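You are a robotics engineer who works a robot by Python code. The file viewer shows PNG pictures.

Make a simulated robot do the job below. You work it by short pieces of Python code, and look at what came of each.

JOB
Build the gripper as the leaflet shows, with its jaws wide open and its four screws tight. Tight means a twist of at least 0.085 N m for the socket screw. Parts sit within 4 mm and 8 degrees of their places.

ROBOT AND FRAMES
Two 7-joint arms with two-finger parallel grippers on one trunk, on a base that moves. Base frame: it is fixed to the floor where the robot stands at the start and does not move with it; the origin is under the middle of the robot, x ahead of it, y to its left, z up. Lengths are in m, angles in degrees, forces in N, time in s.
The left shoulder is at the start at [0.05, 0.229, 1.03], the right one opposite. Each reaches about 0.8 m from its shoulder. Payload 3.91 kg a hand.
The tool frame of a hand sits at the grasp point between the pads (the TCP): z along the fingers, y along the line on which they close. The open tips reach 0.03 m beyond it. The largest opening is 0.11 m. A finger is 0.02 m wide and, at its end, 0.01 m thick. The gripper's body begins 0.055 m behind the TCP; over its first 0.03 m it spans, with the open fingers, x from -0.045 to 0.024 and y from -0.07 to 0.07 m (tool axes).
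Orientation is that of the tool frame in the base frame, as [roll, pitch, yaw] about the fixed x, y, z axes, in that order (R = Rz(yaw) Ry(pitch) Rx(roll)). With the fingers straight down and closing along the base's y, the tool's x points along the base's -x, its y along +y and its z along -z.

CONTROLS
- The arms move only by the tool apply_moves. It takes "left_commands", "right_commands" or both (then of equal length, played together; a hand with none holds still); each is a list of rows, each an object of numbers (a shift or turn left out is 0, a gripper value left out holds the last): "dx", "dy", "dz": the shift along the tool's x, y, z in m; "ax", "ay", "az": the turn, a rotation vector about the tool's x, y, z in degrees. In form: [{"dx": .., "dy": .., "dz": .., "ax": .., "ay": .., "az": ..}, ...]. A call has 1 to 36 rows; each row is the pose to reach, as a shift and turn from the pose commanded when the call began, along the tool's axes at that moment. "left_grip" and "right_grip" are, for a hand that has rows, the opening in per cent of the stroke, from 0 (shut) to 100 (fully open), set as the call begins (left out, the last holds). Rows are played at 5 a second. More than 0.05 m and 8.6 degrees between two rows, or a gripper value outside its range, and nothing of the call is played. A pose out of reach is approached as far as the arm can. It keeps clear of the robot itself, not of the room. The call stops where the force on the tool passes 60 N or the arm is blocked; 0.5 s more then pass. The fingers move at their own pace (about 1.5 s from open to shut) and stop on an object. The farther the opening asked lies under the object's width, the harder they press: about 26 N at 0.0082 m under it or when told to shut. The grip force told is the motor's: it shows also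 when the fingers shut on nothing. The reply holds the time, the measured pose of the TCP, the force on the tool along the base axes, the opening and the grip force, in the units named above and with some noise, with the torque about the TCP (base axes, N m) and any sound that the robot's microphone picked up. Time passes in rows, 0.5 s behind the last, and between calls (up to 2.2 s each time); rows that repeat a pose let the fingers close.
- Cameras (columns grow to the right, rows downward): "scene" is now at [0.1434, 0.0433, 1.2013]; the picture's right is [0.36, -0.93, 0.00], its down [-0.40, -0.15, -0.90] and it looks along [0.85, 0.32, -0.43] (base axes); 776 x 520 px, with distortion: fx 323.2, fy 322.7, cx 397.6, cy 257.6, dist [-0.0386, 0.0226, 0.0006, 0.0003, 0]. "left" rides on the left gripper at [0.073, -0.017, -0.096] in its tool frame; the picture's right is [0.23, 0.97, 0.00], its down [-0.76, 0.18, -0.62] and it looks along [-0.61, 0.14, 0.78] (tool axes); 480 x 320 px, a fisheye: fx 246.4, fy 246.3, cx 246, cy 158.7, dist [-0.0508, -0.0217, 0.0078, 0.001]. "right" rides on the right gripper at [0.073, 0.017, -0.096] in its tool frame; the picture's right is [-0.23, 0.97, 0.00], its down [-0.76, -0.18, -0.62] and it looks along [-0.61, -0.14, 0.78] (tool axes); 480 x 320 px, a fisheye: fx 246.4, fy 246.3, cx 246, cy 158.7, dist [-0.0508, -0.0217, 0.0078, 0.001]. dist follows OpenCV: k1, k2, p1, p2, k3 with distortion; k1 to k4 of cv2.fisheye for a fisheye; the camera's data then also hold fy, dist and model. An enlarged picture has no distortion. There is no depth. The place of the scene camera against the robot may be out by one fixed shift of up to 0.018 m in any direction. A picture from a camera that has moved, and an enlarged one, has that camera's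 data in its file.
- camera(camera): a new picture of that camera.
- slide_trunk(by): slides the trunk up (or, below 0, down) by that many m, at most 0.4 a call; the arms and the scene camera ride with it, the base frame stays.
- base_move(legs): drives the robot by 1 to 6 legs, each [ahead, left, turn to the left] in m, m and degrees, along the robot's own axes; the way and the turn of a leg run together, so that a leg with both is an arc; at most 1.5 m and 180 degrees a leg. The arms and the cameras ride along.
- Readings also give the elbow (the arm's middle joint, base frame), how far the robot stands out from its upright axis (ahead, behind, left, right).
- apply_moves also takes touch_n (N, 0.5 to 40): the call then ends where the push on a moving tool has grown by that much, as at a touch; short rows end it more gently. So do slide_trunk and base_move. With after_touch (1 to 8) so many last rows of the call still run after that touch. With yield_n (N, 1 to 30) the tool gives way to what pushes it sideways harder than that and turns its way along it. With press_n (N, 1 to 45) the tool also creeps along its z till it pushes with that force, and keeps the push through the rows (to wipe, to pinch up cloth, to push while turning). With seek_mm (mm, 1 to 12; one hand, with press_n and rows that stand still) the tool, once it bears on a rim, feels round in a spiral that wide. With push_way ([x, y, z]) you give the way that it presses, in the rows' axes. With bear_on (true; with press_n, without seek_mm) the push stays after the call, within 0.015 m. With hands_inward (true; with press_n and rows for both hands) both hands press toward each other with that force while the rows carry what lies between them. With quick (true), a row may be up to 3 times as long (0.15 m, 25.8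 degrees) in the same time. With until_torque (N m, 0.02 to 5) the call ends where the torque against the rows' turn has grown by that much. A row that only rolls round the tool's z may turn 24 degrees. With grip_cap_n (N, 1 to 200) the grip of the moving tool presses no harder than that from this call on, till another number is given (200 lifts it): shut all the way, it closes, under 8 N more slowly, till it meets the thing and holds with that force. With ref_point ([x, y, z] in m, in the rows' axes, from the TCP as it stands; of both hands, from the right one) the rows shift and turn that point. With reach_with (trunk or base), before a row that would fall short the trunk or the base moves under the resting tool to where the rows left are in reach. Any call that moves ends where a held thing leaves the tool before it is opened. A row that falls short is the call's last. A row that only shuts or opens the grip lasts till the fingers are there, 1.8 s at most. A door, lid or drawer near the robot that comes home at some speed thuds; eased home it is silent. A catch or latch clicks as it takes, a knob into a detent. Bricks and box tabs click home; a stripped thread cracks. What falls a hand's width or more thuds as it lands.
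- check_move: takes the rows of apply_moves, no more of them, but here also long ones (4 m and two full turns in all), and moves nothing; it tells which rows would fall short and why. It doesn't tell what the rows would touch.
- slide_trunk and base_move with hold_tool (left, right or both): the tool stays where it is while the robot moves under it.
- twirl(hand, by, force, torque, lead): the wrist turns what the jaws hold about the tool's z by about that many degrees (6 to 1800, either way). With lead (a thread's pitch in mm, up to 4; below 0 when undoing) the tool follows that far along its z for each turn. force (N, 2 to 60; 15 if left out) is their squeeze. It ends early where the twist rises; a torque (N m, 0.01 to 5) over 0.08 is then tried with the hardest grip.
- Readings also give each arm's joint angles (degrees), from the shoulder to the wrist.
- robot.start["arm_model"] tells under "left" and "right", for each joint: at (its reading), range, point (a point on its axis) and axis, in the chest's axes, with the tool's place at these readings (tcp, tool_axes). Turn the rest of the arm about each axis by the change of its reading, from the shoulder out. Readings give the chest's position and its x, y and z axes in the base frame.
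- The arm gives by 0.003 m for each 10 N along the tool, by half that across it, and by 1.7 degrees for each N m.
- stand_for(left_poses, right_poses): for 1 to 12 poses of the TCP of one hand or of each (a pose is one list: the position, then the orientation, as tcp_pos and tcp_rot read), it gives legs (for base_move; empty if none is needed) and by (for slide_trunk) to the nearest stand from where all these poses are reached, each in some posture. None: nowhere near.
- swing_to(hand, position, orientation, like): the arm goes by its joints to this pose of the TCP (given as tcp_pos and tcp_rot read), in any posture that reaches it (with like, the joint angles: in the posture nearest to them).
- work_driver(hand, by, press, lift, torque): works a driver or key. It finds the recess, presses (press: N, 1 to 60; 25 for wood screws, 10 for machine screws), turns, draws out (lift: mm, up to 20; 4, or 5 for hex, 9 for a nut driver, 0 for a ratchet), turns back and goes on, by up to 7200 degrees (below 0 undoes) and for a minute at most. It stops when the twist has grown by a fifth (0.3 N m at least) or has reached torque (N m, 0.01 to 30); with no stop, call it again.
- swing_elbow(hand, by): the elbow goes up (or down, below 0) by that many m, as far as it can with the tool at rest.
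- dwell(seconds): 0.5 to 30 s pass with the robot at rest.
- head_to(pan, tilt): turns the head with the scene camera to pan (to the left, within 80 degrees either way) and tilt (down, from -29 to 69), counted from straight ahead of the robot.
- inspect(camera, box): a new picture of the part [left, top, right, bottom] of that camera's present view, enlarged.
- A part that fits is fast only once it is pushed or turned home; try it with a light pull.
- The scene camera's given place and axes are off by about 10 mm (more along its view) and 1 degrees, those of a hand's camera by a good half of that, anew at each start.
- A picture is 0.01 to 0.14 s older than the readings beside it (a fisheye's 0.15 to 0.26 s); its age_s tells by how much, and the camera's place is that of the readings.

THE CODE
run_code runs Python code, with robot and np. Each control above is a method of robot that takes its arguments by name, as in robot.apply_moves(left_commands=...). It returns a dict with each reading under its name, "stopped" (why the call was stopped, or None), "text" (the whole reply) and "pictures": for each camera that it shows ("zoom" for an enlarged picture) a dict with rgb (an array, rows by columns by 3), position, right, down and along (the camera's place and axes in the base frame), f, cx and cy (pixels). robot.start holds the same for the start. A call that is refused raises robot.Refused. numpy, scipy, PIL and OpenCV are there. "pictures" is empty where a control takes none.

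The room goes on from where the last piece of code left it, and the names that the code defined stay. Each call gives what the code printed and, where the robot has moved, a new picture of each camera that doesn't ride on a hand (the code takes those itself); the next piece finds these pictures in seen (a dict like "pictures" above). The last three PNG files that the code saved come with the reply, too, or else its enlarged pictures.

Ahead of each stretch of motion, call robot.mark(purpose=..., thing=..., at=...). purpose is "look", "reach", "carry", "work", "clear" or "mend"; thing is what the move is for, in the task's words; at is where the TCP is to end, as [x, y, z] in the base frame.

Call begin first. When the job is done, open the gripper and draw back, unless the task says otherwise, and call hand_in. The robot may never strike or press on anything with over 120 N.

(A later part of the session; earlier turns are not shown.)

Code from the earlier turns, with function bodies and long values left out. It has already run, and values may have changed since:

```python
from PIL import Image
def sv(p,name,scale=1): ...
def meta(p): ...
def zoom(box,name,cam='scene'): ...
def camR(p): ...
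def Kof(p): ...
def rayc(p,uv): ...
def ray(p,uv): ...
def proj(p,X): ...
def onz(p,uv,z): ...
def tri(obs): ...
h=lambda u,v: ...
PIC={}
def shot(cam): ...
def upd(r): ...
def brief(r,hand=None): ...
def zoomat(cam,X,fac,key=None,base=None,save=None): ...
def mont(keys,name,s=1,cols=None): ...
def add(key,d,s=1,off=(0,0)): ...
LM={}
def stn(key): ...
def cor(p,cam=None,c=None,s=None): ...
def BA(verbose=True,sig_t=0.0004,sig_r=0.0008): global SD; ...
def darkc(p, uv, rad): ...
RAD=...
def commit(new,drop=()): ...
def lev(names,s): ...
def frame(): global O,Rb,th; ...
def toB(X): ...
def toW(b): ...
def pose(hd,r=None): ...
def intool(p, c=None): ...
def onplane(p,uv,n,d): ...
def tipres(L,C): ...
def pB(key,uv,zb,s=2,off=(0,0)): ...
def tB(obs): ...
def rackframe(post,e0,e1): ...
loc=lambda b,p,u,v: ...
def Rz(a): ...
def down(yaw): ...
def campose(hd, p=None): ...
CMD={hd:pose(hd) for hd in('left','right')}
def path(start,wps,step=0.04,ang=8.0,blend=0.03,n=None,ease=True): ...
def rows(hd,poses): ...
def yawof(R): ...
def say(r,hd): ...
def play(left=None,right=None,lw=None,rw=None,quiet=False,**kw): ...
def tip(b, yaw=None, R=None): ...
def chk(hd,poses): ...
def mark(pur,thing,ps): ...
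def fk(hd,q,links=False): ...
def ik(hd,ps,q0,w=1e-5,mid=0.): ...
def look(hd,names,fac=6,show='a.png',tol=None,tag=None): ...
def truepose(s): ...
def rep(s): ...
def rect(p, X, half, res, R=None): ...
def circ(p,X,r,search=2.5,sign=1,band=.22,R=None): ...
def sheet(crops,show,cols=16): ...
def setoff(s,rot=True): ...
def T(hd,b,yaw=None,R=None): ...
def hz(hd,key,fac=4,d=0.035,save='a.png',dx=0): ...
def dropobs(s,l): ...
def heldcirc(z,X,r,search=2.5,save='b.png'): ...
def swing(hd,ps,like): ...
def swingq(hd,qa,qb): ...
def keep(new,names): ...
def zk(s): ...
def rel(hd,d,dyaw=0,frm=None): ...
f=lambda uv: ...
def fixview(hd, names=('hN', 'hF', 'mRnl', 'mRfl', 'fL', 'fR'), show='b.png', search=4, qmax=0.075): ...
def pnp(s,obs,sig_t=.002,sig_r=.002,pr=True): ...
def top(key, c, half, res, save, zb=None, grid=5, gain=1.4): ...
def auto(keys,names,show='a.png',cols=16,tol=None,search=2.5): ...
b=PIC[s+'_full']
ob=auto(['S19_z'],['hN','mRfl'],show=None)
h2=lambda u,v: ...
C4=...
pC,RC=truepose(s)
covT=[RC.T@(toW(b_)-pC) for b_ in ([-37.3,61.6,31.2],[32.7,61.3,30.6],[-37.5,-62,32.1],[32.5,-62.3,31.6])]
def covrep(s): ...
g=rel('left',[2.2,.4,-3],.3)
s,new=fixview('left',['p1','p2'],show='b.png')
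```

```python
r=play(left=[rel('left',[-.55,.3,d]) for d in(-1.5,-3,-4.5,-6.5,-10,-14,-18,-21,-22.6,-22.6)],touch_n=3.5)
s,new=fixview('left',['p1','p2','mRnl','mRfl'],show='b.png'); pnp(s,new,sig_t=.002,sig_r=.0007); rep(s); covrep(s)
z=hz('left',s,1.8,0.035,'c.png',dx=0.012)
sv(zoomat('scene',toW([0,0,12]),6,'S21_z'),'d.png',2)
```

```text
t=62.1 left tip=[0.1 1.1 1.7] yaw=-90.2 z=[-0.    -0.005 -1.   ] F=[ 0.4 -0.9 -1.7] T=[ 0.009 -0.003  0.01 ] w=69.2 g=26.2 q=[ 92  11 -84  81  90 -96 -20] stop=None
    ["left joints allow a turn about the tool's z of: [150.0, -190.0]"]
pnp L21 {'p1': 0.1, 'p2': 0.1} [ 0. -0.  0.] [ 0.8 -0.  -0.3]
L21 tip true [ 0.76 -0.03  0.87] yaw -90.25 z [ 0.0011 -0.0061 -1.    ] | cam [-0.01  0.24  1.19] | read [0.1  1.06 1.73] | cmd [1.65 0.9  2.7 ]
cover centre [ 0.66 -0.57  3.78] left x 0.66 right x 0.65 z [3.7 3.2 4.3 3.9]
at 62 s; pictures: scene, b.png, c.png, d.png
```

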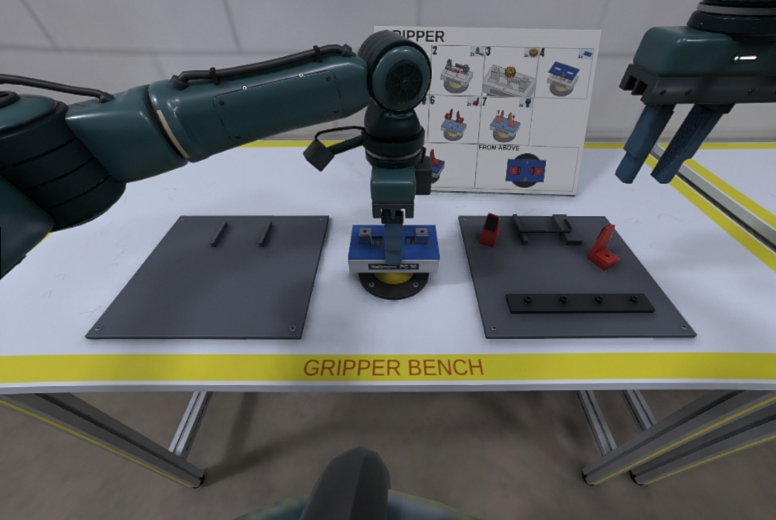

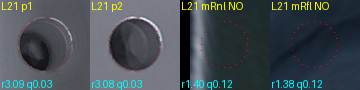

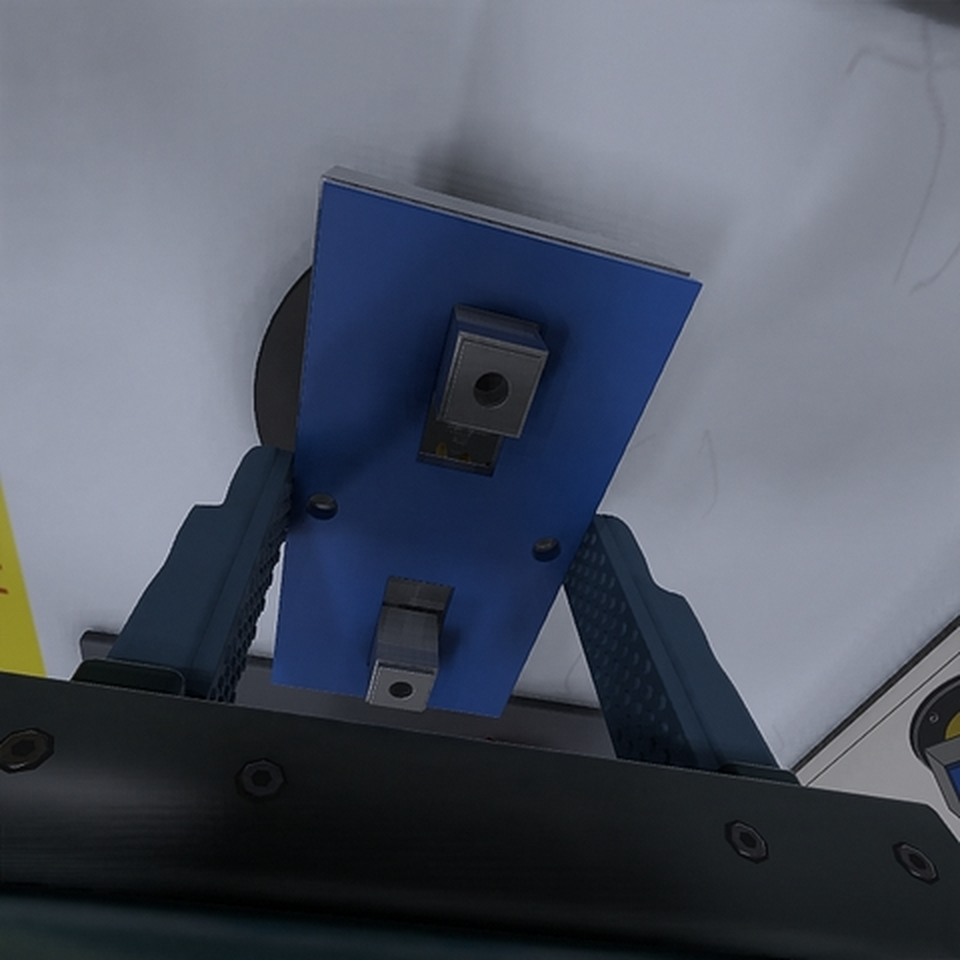

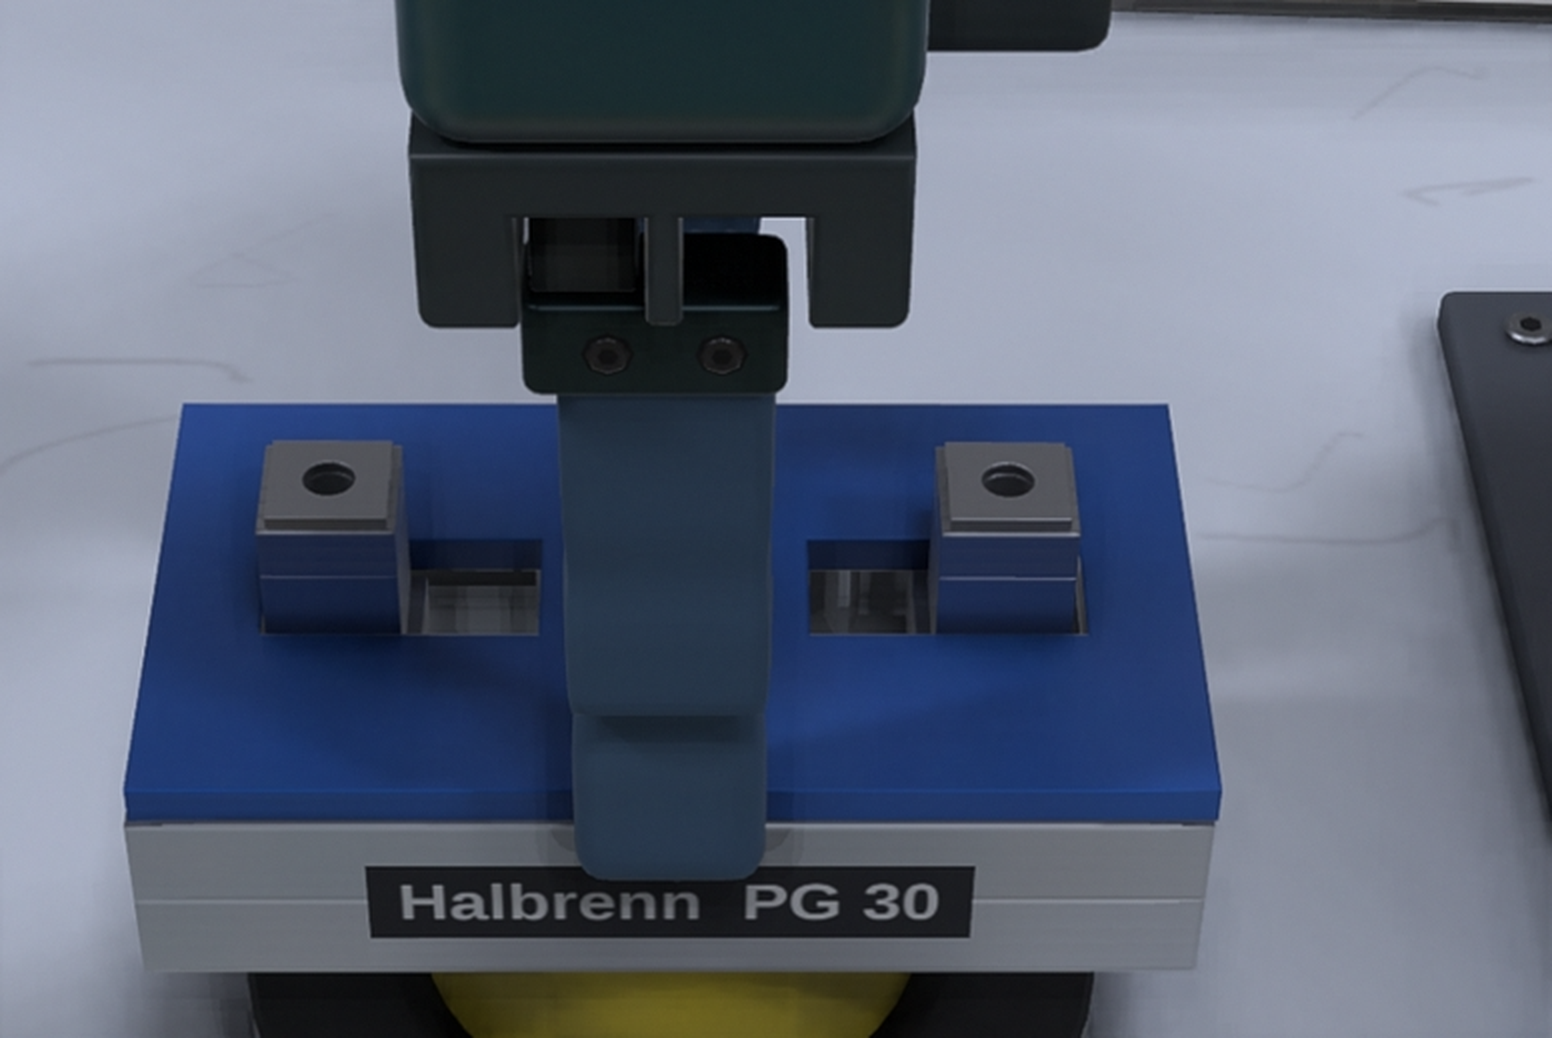

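```python
g=rel('left',[-.75,.55,-.5]); r=play(left=[rel('left',[-.75,.55,0]),g,g])
s,new=fixview('left',['p1','p2'],show=None); pnp(s,new,sig_t=.002,sig_r=.0007); rep(s); covrep(s)
b=PIC[s+'_full']
zoomat('left',toW([-33,60,0]),12,s+'_a',b); zoomat('left',toW([33,60,0]),12,s+'_b',b); zoomat('left',toW([-27.5,0,2]),12,s+'_c',b)
mont([s+'_a',s+'_b',s+'_c'],'c.png')
b=shot('scene'); zoomat('scene',toW([-35,58,0]),20,'S22_a',b); zoomat('scene',toW([-35,-58,0]),20,'S22_b',b); mont(['S22_a','S22_b'],'d.png')
```

```text
t=62.8 left tip=[0.1 0.8 1.8] yaw=-90.2 z=[-0.    -0.003 -1.   ] F=[0.2 0.  0.3] T=[0.063 0.    0.03 ] w=69.2 g=25.4 q=[ 92  11 -84  81  90 -96 -20] stop=None
    ["left joints allow a turn about the tool's z of: [150.0, -190.0]"]
pnp L22 {'p1': 0.2, 'p2': 0.2} [-0.    0.    0.01] [-0.7  0.6 -0.9]
L22 tip true [0.63 0.94 0.79] yaw -90.28 z [-0.0014 -0.0053 -1.    ] | cam [1.06 0.19 1.69] | read [0.1  0.79 1.83] | cmd [0.9  1.45 2.2 ]
cover centre [0.54 0.41 3.69] left x 0.57 right x 0.51 z [3.8 3.1 4.2 3.6]
at 63 s; pictures: scene, c.png, d.png
```

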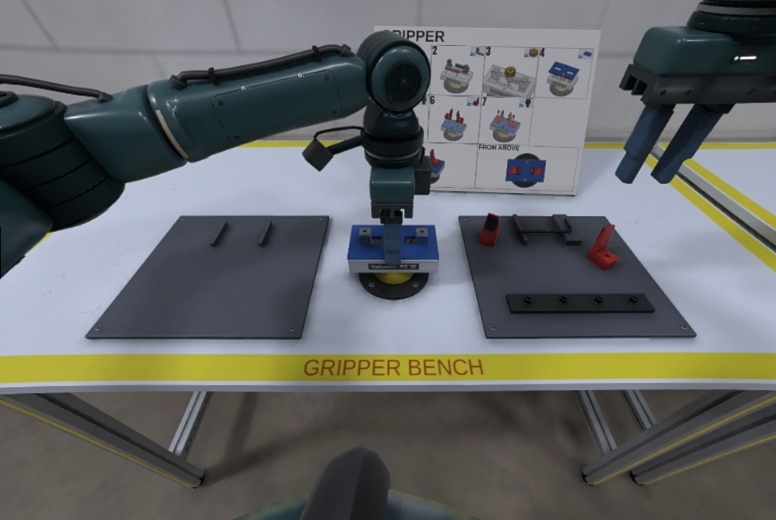

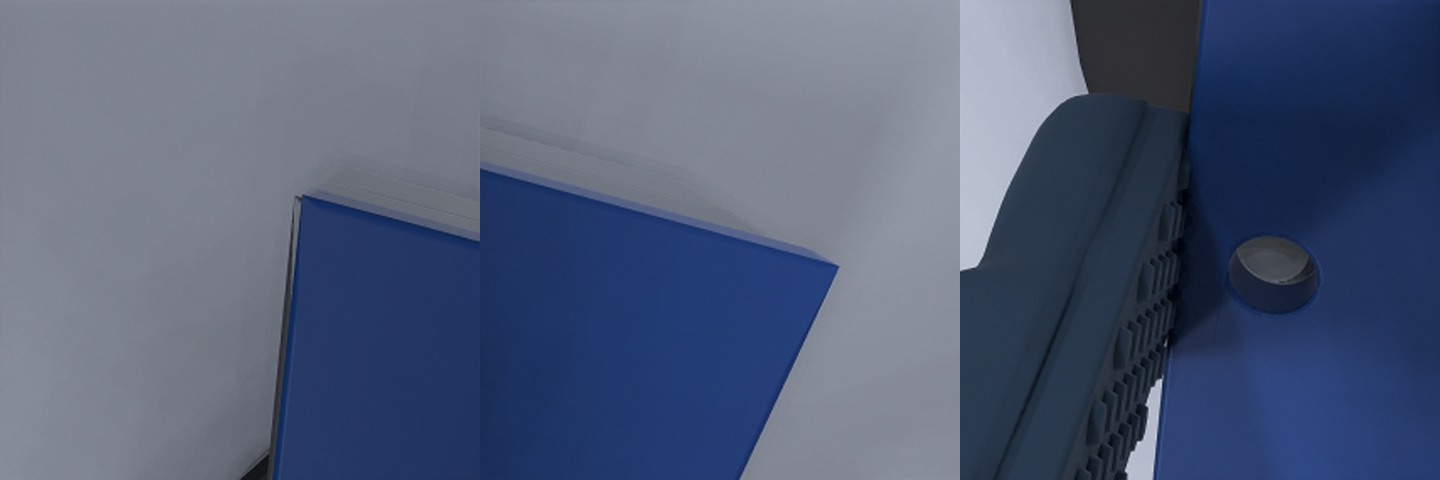

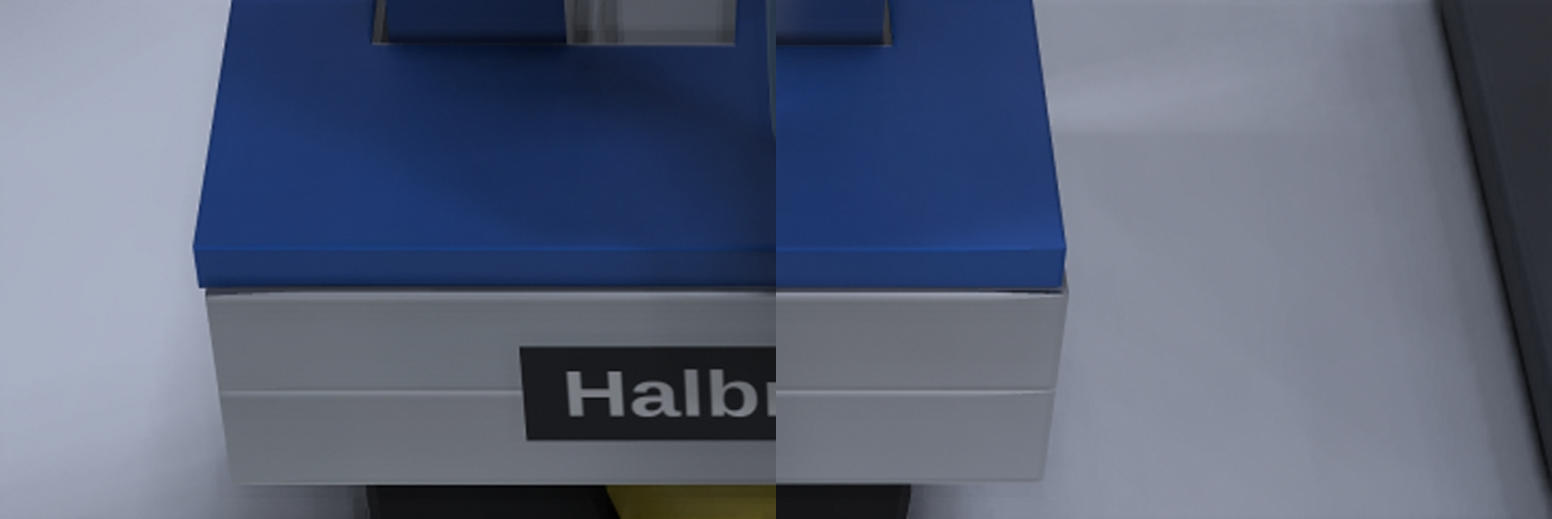

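```python
g=rel('left',[-.7,-.45,0]); r=play(left=[g,g,g])
def covlook():
    global s,new
    s,new=fixview('left',['p1','p2'],show=None); pnp(s,new,sig_t=.002,sig_r=.0007); rep(s); covrep(s)
    b=PIC[s+'_full']
    zoomat('left',toW([-33,60,0]),12,s+'_a',b); zoomat('left',toW([27.5,0,2]),12,s+'_b',b); zoomat('left',toW([-27.5,0,2]),12,s+'_c',b)
    mont([s+'_a',s+'_b',s+'_c'],'c.png')
    b=shot('scene'); zoomat('scene',toW([-35,58,0]),20,'S22_a',b); zoomat('scene',toW([-35,-58,0]),20,'S22_b',b); mont(['S22_a','S22_b'],'d.png')
covlook()
```

```text
t=63.5 left tip=[-0.9  1.5  1.9] yaw=-90.2 z=[-0.    -0.003 -1.   ] F=[ 0.3  0.6 -0.5] T=[ 0.054 -0.028  0.   ] w=69.2 g=25.5 q=[ 91  11 -84  81  90 -96 -20] stop=None
    ["left joints allow a turn about the tool's z of: [150.0, -190.0]"]
pnp L23 {'p1': 0.1, 'p2': 0.2} [ 0. -0. -0.] [0.4 1.  0.3]
L23 tip true [-0.24  0.9   0.67] yaw -90.21 z [ 0.0005 -0.0061 -1.    ] | cam [-0.94  0.03  0.39] | read [-0.95  1.46  1.93] | cmd [0.2 1.  2.2]
cover centre [-0.34  0.36  3.58] left x -0.38 right x -0.3 z [3.6 3.  4.1 3.7]
at 64 s; pictures: scene, c.png, d.png
```

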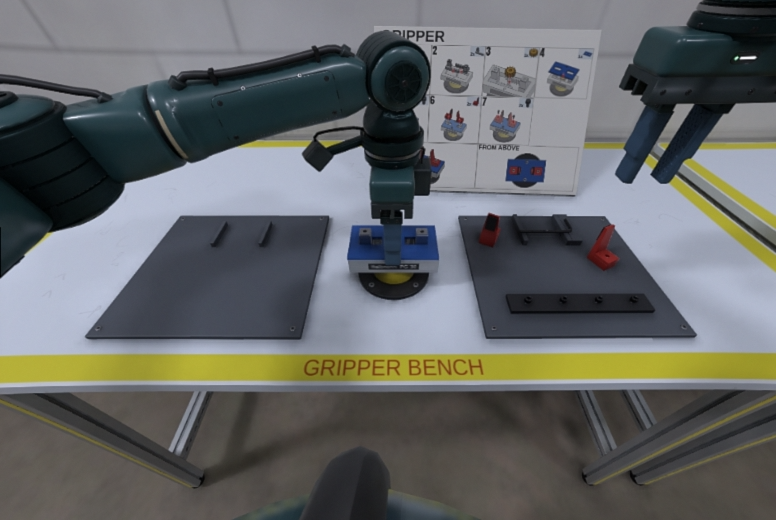

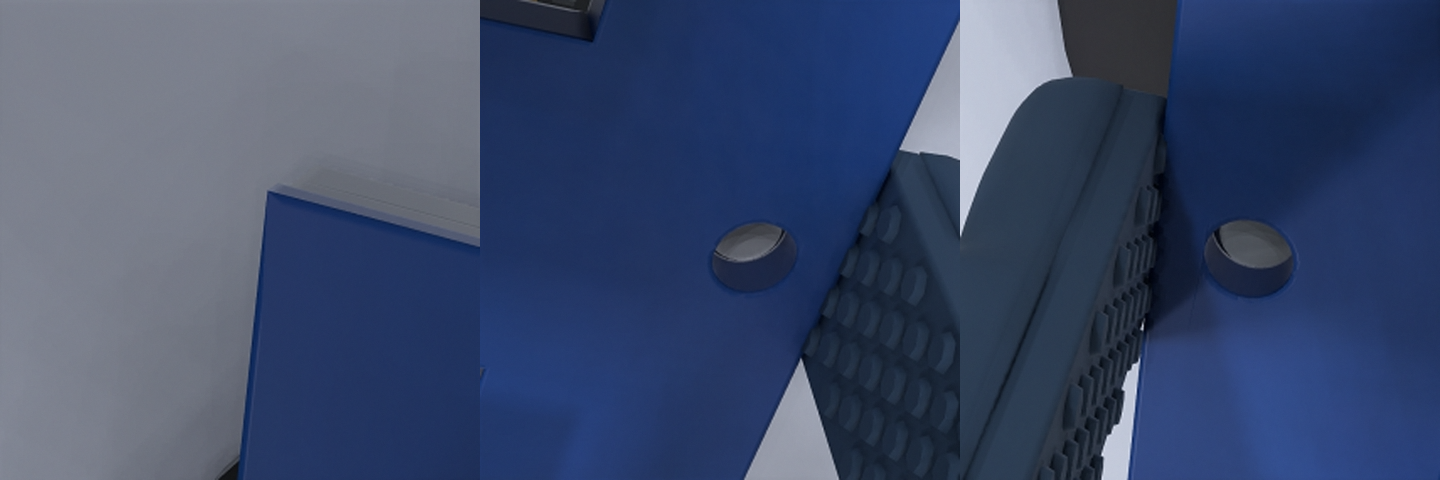

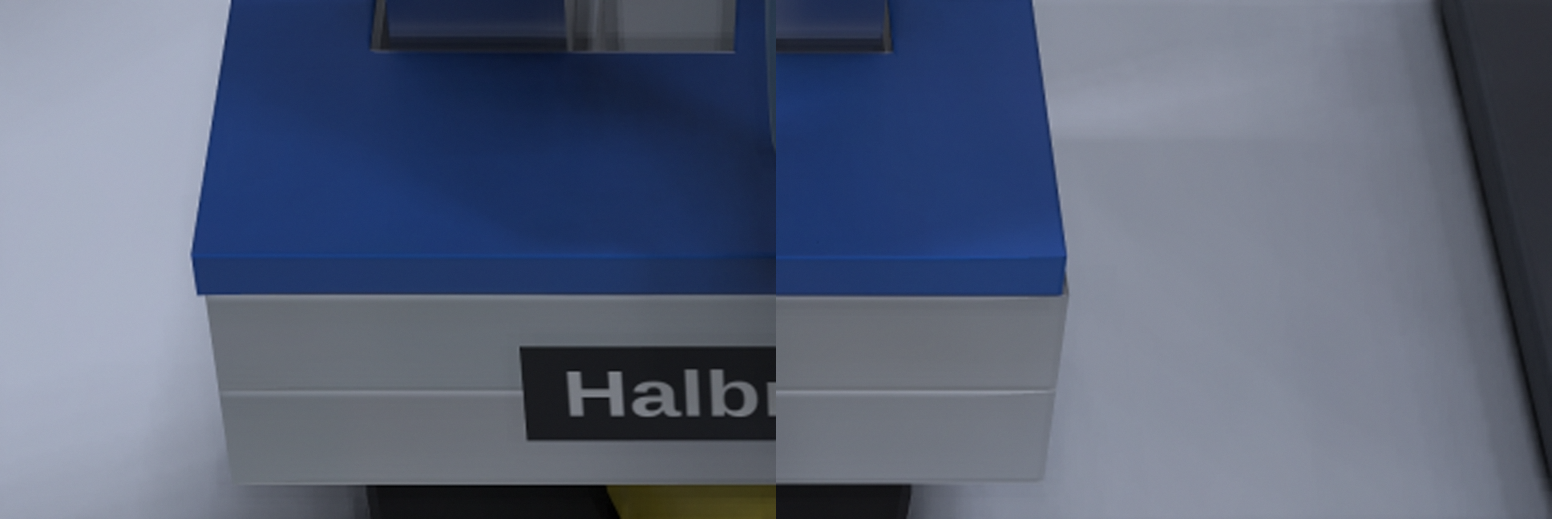

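```python
g=rel('left',[.1,-.6,0]); r=play(left=[g,g,g]); covlook()
```

```text
t=64.2 left tip=[-0.4  0.6  1.8] yaw=-90.2 z=[-0.    -0.003 -1.   ] F=[0.4 0.2 0.2] T=[ 0.063 -0.031  0.   ] w=69.2 g=26.1 q=[ 92  11 -84  81  90 -96 -20] stop=None
    ["left joints allow a turn about the tool's z of: [150.0, -190.0]"]
pnp L24 {'p1': 0.3, 'p2': 0.3} [ 0.   -0.   -0.01] [ 1.3  0.5 -0.2]
L24 tip true [-0.26  0.01  0.67] yaw -90.22 z [ 0.0001 -0.005  -1.    ] | cam [-1.6  -0.05  0.9 ] | read [-0.38  0.63  1.83] | cmd [0.3 0.4 2.2]
cover centre [-0.36 -0.53  3.58] left x -0.38 right x -0.34 z [3.6 3.1 4.  3.6]
at 64 s; pictures: scene, c.png, d.png
```

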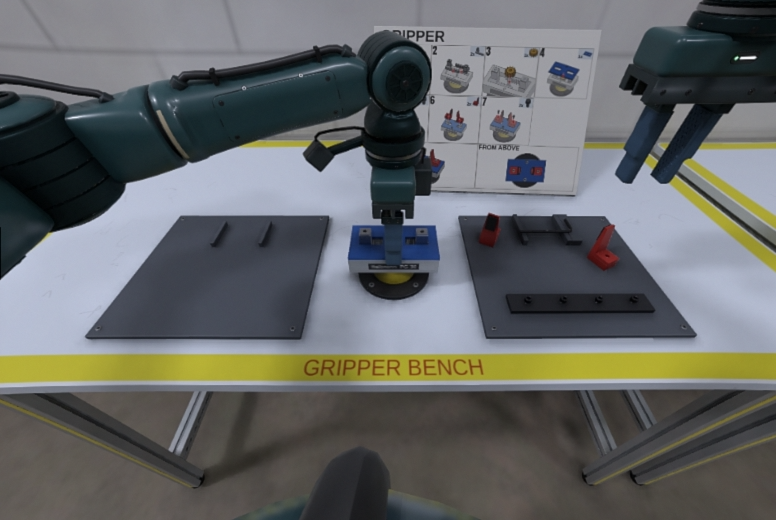

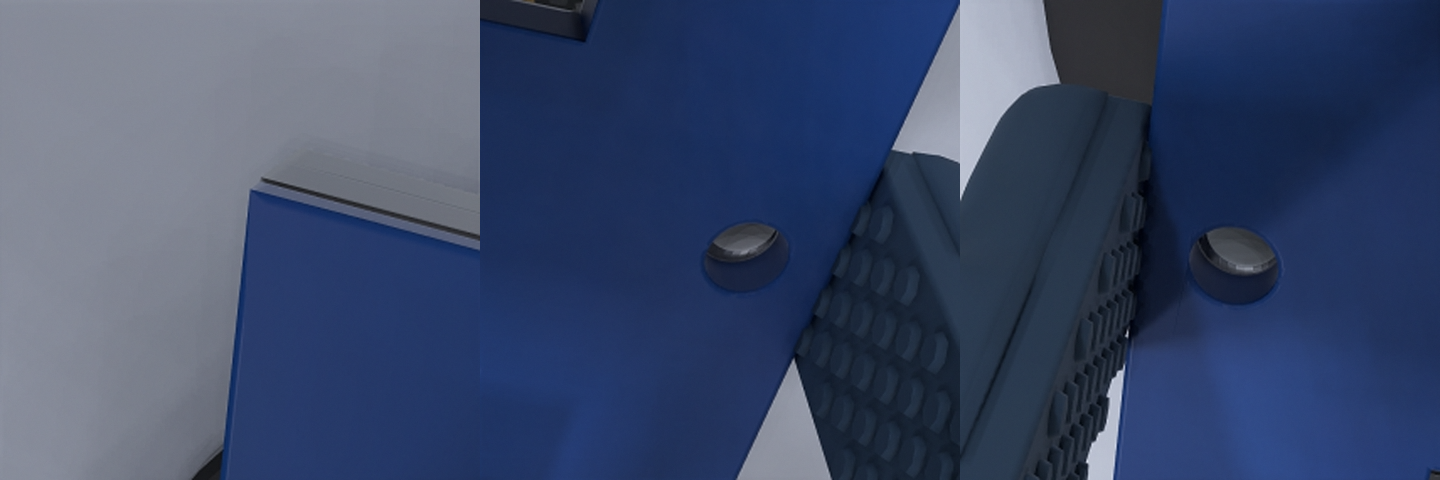

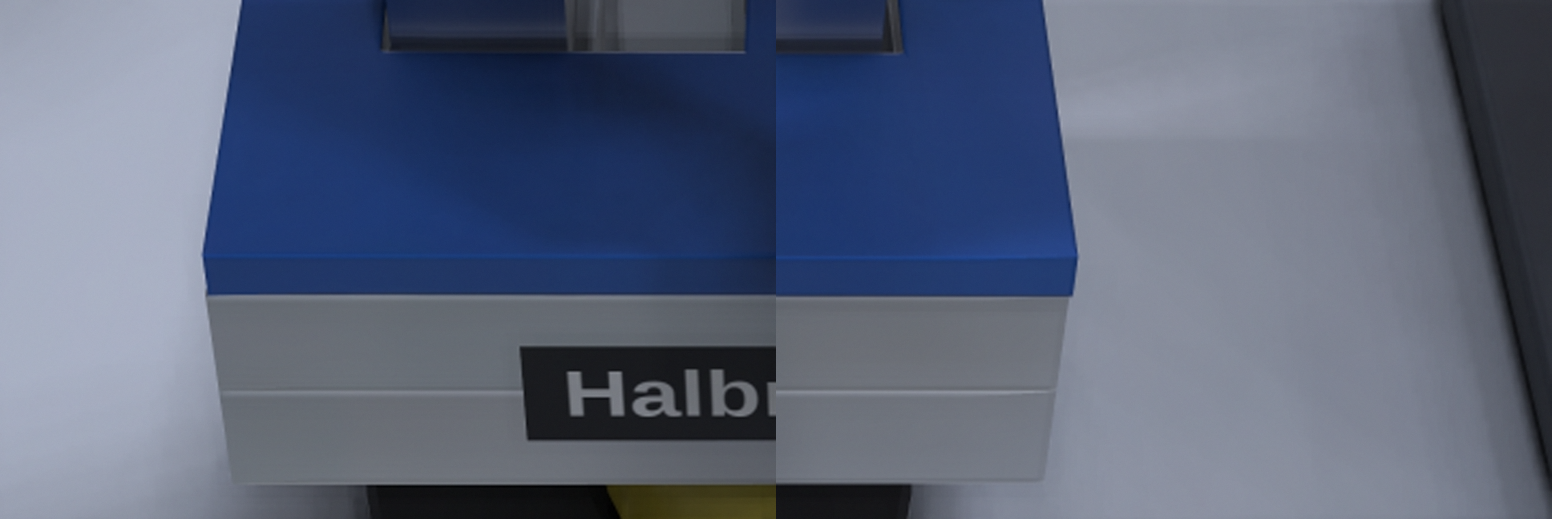

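```python
gw=T('left',[-20,220,130],-45)
mark('clear','cover',gw)
r=play(left=[CMD['left']],lw=84,quiet=True)
r=play(left=path(CMD['left'],[rel('left',[0,0,60]),gw],blend=.03))
ob={}
sv(zoomat('scene',toW([0,0,5]),6,'S23_z'),'d.png')
for k in ['s2','s3','s4']: LM.pop(k,None)
s,new=fixview('right',['mRnl','mRnr','mRfl','mRfr','jawBh','fL','fR'],show=None,search=5); print(s,[k[1] for k in new]); commit(new); sR=s
b=PIC[s+'_full']
zoomat('right',toW([-52,-220,-42]),4,s+'_sa',b); zoomat('right',toW([-52,-305,-42]),4,s+'_sb',b)
zoomat('right',toW([80,-160,-35]),5,s+'_ja',b); zoomat('right',toW([20,-328,-35]),5,s+'_jb',b); zoomat('right',toW([100,-260,-42]),4,s+'_key',b)
mont([s+'_sa',s+'_sb'],'a.png',1.6); mont([s+'_ja',s+'_jb',s+'_key'],'b.png',1.1)
```

```text
t=67.1 left tip=[-21.  221.9 129.1] yaw=-45.3 z=[ 0.004 -0.004 -1.   ] F=[ 0.6 -0.2  0.6] T=[-0.025 -0.013 -0.01 ] w=84.4 g=0.1 q=[ 110   45  -86   95  106 -107    8] stop=None
    ["left joints allow a turn about the tool's z of: [180.0, -170.0]"]
R25 ['mRnl', 'mRnr', 'mRfl', 'jawBh', 'fR']
at 67 s; pictures: scene, d.png, a.png, b.png
```

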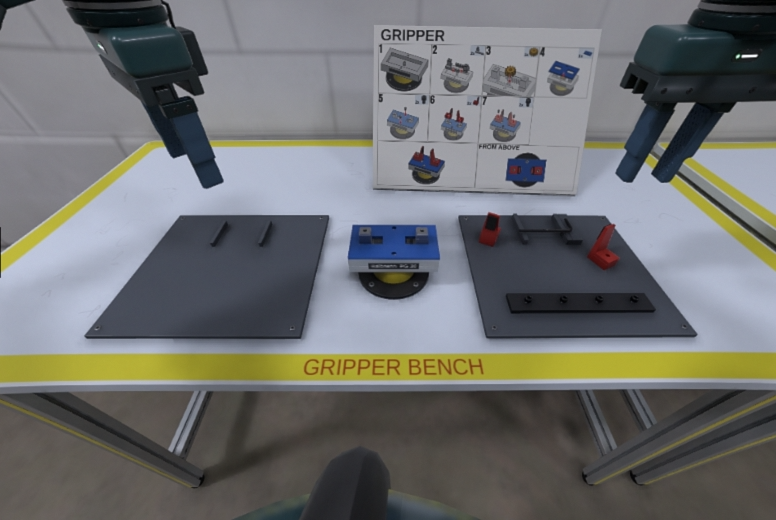

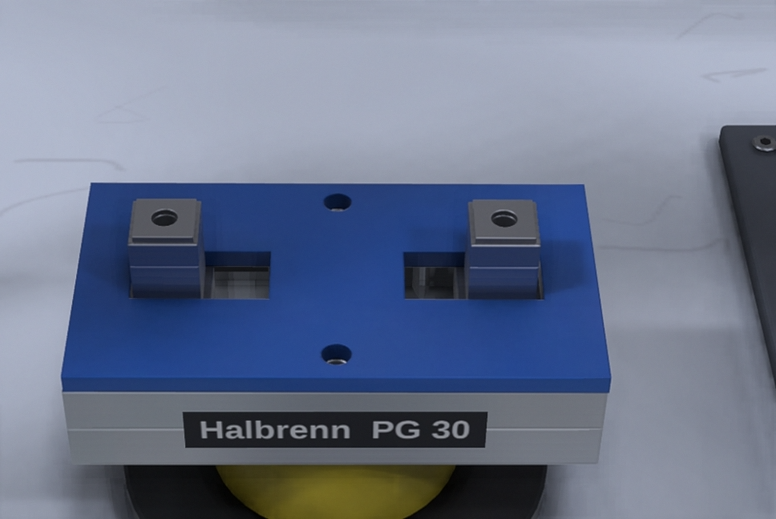

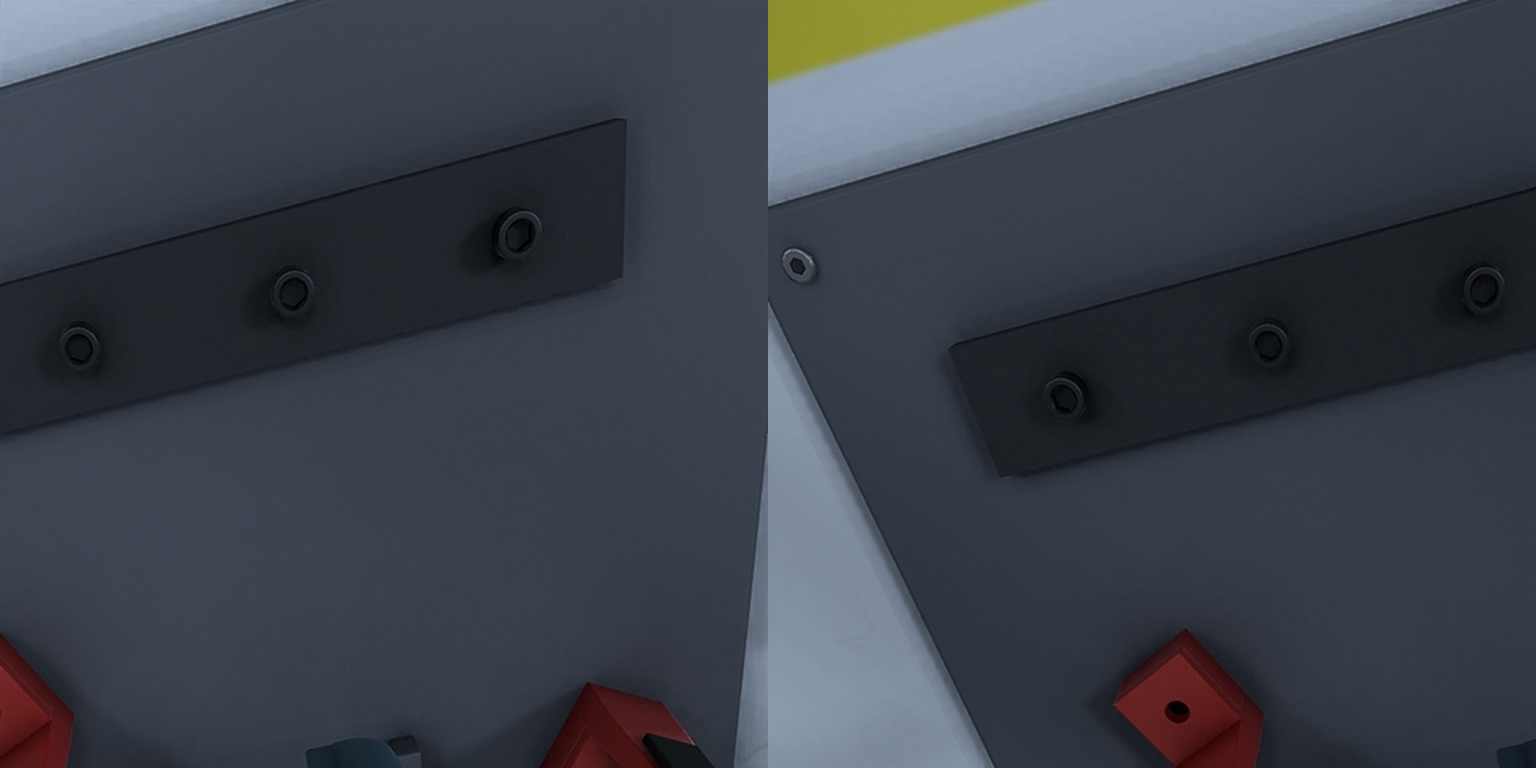

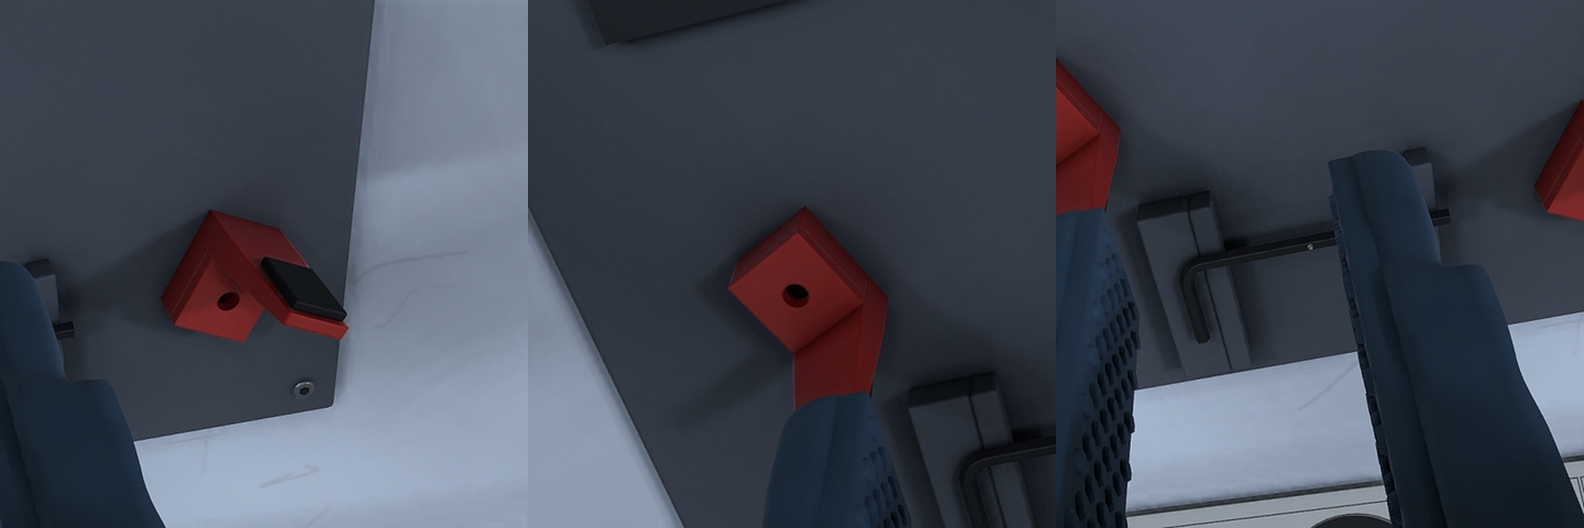

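```python
old={l:toB(LM[l]) for l in ['p1','p2']}
BA(sig_t=.001,sig_r=.0015); frame(); rep(sR)
for l in old: LM[l]=toW(old[l])
def bright(k,name,s=2,g=.6,crop=None):
    im=PIC[k]['rgb'] if isinstance(k,str) else k['rgb']
    if crop: im=im[crop[1]:crop[3],crop[0]:crop[2]]
    I=Image.fromarray((255*(im/255.)**g).astype(np.uint8)); I=I.resize((int(I.width*s),int(I.height*s)),Image.LANCZOS)
    if name: I.save(name)
    return I
bright('S1_s1','a.png',1.5); bright('S1_key','b.png',2); bright('S1_jawB','c.png',1.5)
```

```text
rms px 0.48 n=164 bad: []
scene rot deg [ 0.73  0.35 -0.24] t mm [ 1.6  1.9 -4.6  3.2 -7.6 -3.9] sd [0.07 0.09 0.07] [4.2 3.8 3.2 2.5 4.2 4.4]
left rot deg [-0.33  0.04  0.39] t mm [-4.3 -0.3 -2.1] sd [0.07 0.07 0.07] [0.3 0.3 0.9]
right rot deg [ 0.16  0.28 -0.01] t mm [-4.5 -6.3  4.5] sd [0.09 0.09 0.07] [0.3 0.3 0.9]
R25 tip true [ -39.75 -267.99  129.91] yaw 0.14 z [ 0.0024  0.0003 -1.    ] | cam [ -38.41 -267.53  130.06] | read [ -40.63 -267.66  130.43] | cmd [ -40.85 -269.37  130.73]
at 67 s; pictures: a.png, b.png, c.png
```

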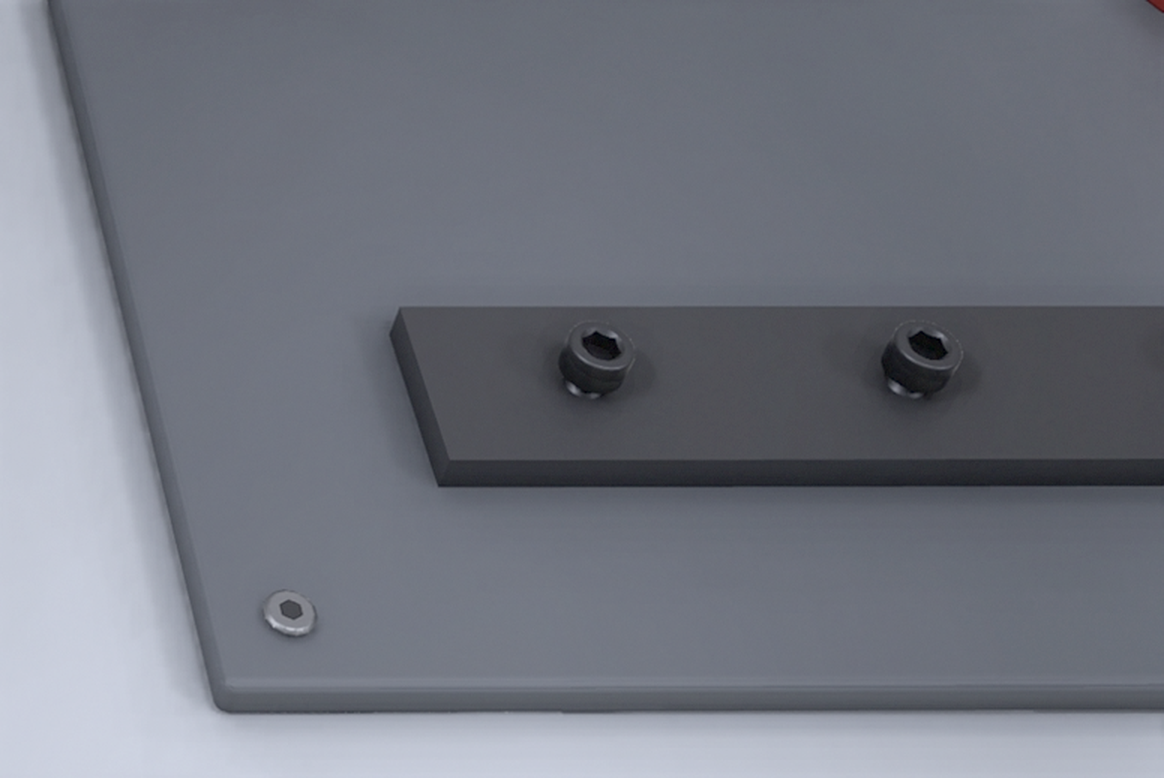

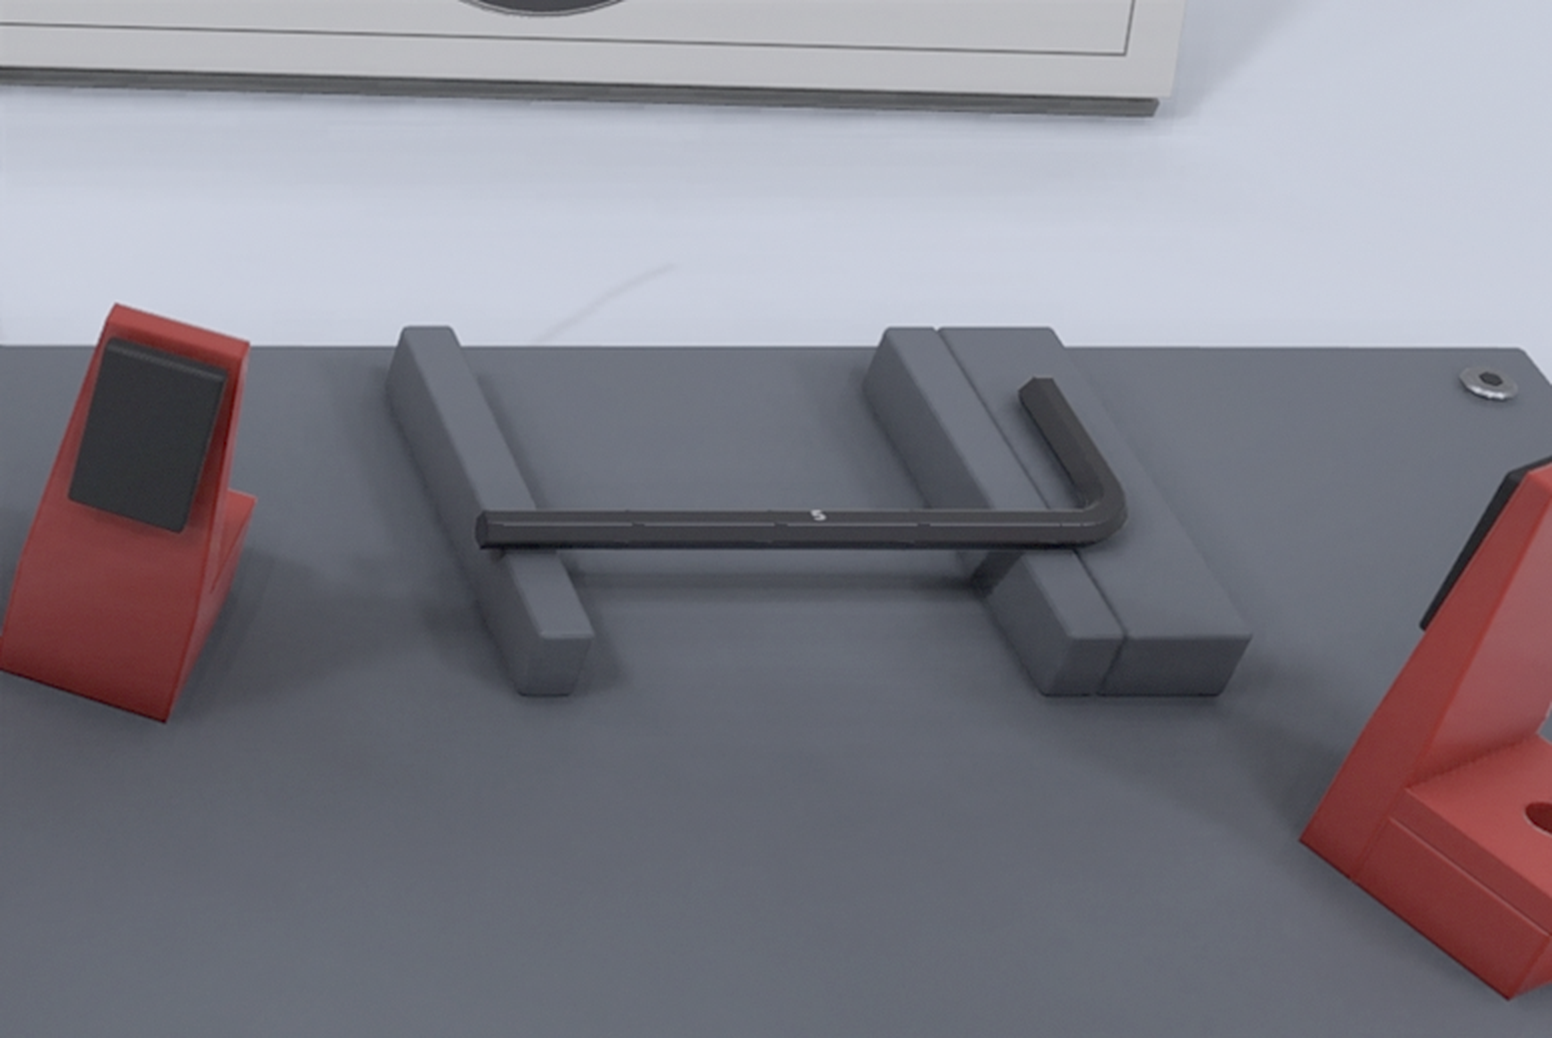

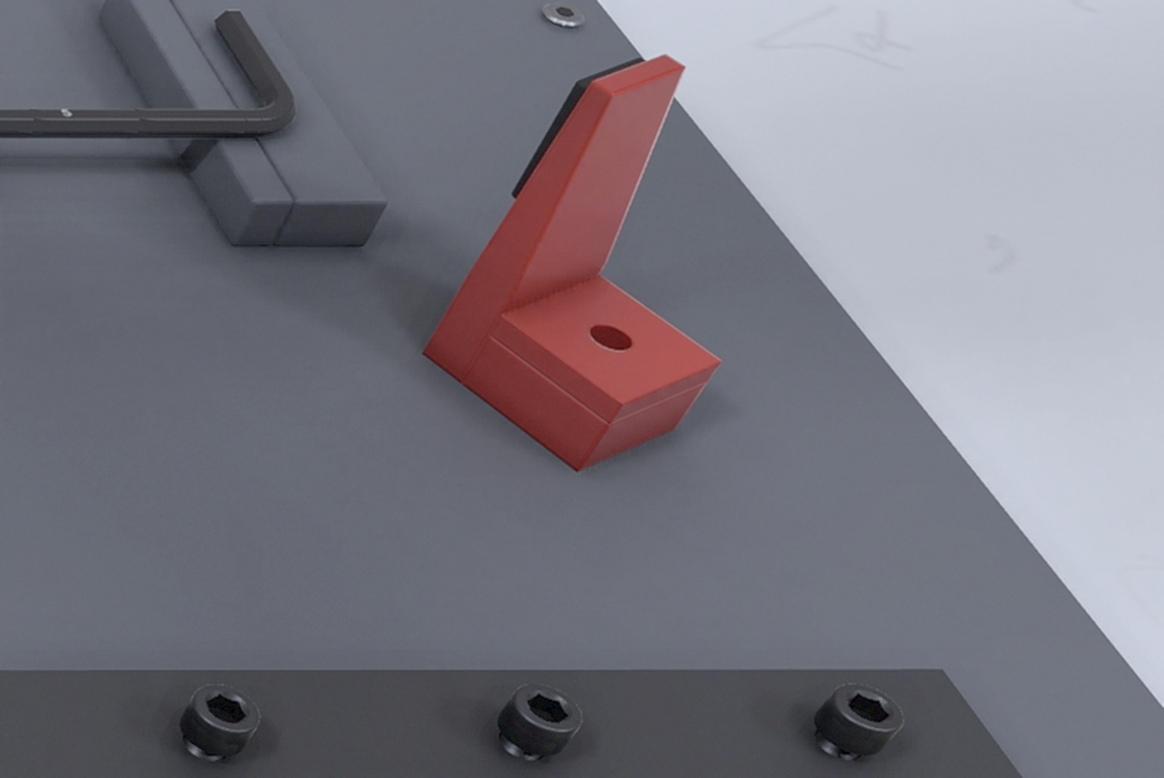

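```python
a_,b_=sR+'_sa',sR+'_sb'
SC=[tB([('S1_s1',(602,345),1.5),(a_,(520,237),1.6)]),tB([('S1_s1',(929,345),1.5),(a_,(293,294),1.6)]),tB([('S1_jawB',(547,708),1.5),(a_,(79,348),1.6)]),tB([('S1_jawB',(869,708),1.5),(b_,(1064-768,398),1.6)])]
print(SC)
print('strip',tB([('S1_s1',(400,308),1.5),(a_,(623,277),1.6)]),tB([('S1_s1',(449,460),1.5),(a_,(626,121),1.6)]),'bottom z',pB('S1_s1',(439,486),-53.7,1.5))
zs=np.mean([c[0][2] for c in SC]); print('head dia',np.linalg.norm(pB('S1_s1',(568,345),zs,1.5)-pB('S1_s1',(636,345),zs,1.5)))
jb=sR+'_jb'; o=528
JB=dict(c1=tB([('S1_jawB',(621,405),1.5),(jb,(800-o,234),1.1)]),c2=tB([('S1_jawB',(721,361),1.5),(jb,(728-o,289),1.1)]),c3=tB([('S1_jawB',(600,276),1.5),(jb,(793-o,354),1.1)]),c4=tB([('S1_jawB',(501,317),1.5),(jb,(864-o,302),1.1)]),bot=tB([('S1_jawB',(579,471),1.5),(jb,(805-o,207),1.1)]),
 h=tB([('S1_jawB',(611,337),1.5),(jb,(796-o,295),1.1)]),topL=tB([('S1_jawB',(611,97),1.5),('R1_jawB',(0,0),1)]) if False else None)
print(JB)
d=(JB['c3'][0]+JB['c4'][0]-JB['c1'][0]-JB['c2'][0]); aJB=np.degrees(np.arctan2(d[1],d[0])); print('jaw B faces',aJB)
for k in ['c1','c2','c3','c4','bot']: print(k,(Rz(-aJB)@(JB[k][0]-JB['h'][0])).round(1))
print('front bottom',(Rz(-aJB)@(pB('S1_jawB',(423,353),-53.8,1.5)-JB['h'][0])).round(1))
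# top of the upright, from the two head views
print('top',[(Rz(-aJB)@(tB([('S1_jawB',u1,1.5),('S0_key',u0,1)])[0]-JB['h'][0])).round(1) for u1,u0 in [((685,66),(642,207)),((611,97),(605,213))]])
ja=sR+'_ja'
JA=dict(b1=tB([('S1_key',(166,722),2),(ja,(211,210),1.1)]),c=tB([('S1_key',(256,497),2),(ja,(174,324),1.1)]),t1=tB([('S1_key',(116,304),2),(ja,(341,339),1.1)]),t2=tB([('S1_key',(249,343),2),(ja,(285,322),1.1)]))
print(JA); zj=JB['h'][0][2]
print('A hole',pB(ja,(228,301),zj,1.1),'corners',pB(ja,(174,324),zj,1.1),pB(ja,(244,342),zj,1.1),'front bottom',pB(ja,(211,210),-53.8,1.1),pB(ja,(280,229),-53.8,1.1))
ky=sR+'_key'; o=1056
print('key mark',tB([('S1_key',(818,515),2),(ky,(1311-o,246),1.1)]),'tip',tB([('S1_key',(485,518),2),(ky,(1449-o,219),1.1)]),'short end',tB([('S1_key',(1040,380),2),(ky,(1202-o,342),1.1)]))
print('rest',tB([('S1_key',(1250,636),2),(ky,(1139-o,219),1.1)]))
```

```text
[(array([ -69.6, -184.7,  -38.3]), [0.2, 0.2]), (array([ -69.8, -234.7,  -38.3]), [0.1, 0.1]), (array([ -70. , -284.4,  -38. ]), [0.1, 0.1]), (array([ -70.1, -334.2,  -37.8]), [0.0, 0.0])]
strip (array([ -54.9, -159.7,  -47. ]), [0.2, 0.2]) (array([ -84.5, -159.7,  -47.2]), [0.1, 0.1]) bottom z [ -84.6219 -159.8986  -53.7   ]
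head dia 10.378749383347754
{'c1': (array([  -3.6, -327.6,  -37.4]), [0.3, 0.3]), 'c2': (array([   6.7, -350.3,  -37.1]), [0.0, 0.0]), 'c3': (array([  28.9, -340. ,  -37.2]), [0.1, 0.1]), 'c4': (array([  18.2, -317.1,  -37.2]), [0.1, 0.1]), 'bot': (array([  -3.9, -327.9,  -53.5]), [0.1, 0.1]), 'h': (array([  12.1, -333.5,  -36.5]), [0.0, 0.0]), 'topL': None}
jaw B faces 25.301378625419737
c1 [-11.7  12.   -0.9]
c2 [-12.1 -12.9  -0.6]
c3 [ 12.4 -13.1  -0.7]
c4 [12.5 12.2 -0.7]
bot [-12.1  11.9 -17. ]
front bottom [ 21.2  11.7 -17.3]
top [array([ 17.7, -10.3,  43.8]), array([17.4,  7.7, 44.4])]
{'b1': (array([  49.6, -164.7,  -53.1]), [0.3, 0.3]), 'c': (array([  78.8, -180.6,  -36.8]), [0.1, 0.1]), 't1': (array([  63.1, -147.9,    8.1]), [0.2, 0.2]), 't2': (array([  54. , -163.2,    8.3]), [0.1, 0.1])}
A hole [  73.7519 -163.9531  -36.5   ] corners [  78.5424 -180.741   -36.5   ] [  90.6513 -158.5729  -36.5   ] front bottom [  50.237  -164.2851  -53.8   ] [  61.9211 -142.6785  -53.8   ]
key mark (array([  74.5, -259.1,  -36.3]), [0.1, 0.1]) tip (array([  75.2, -212.4,  -37.6]), [0.0, 0.0]) short end (array([ 108.4, -304.6,  -38. ]), [0.1, 0.1])
rest (array([  54.2, -314.1,  -41.5]), [0.1, 0.1])
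at 67 s; pictures: none, as the robot has not moved
```

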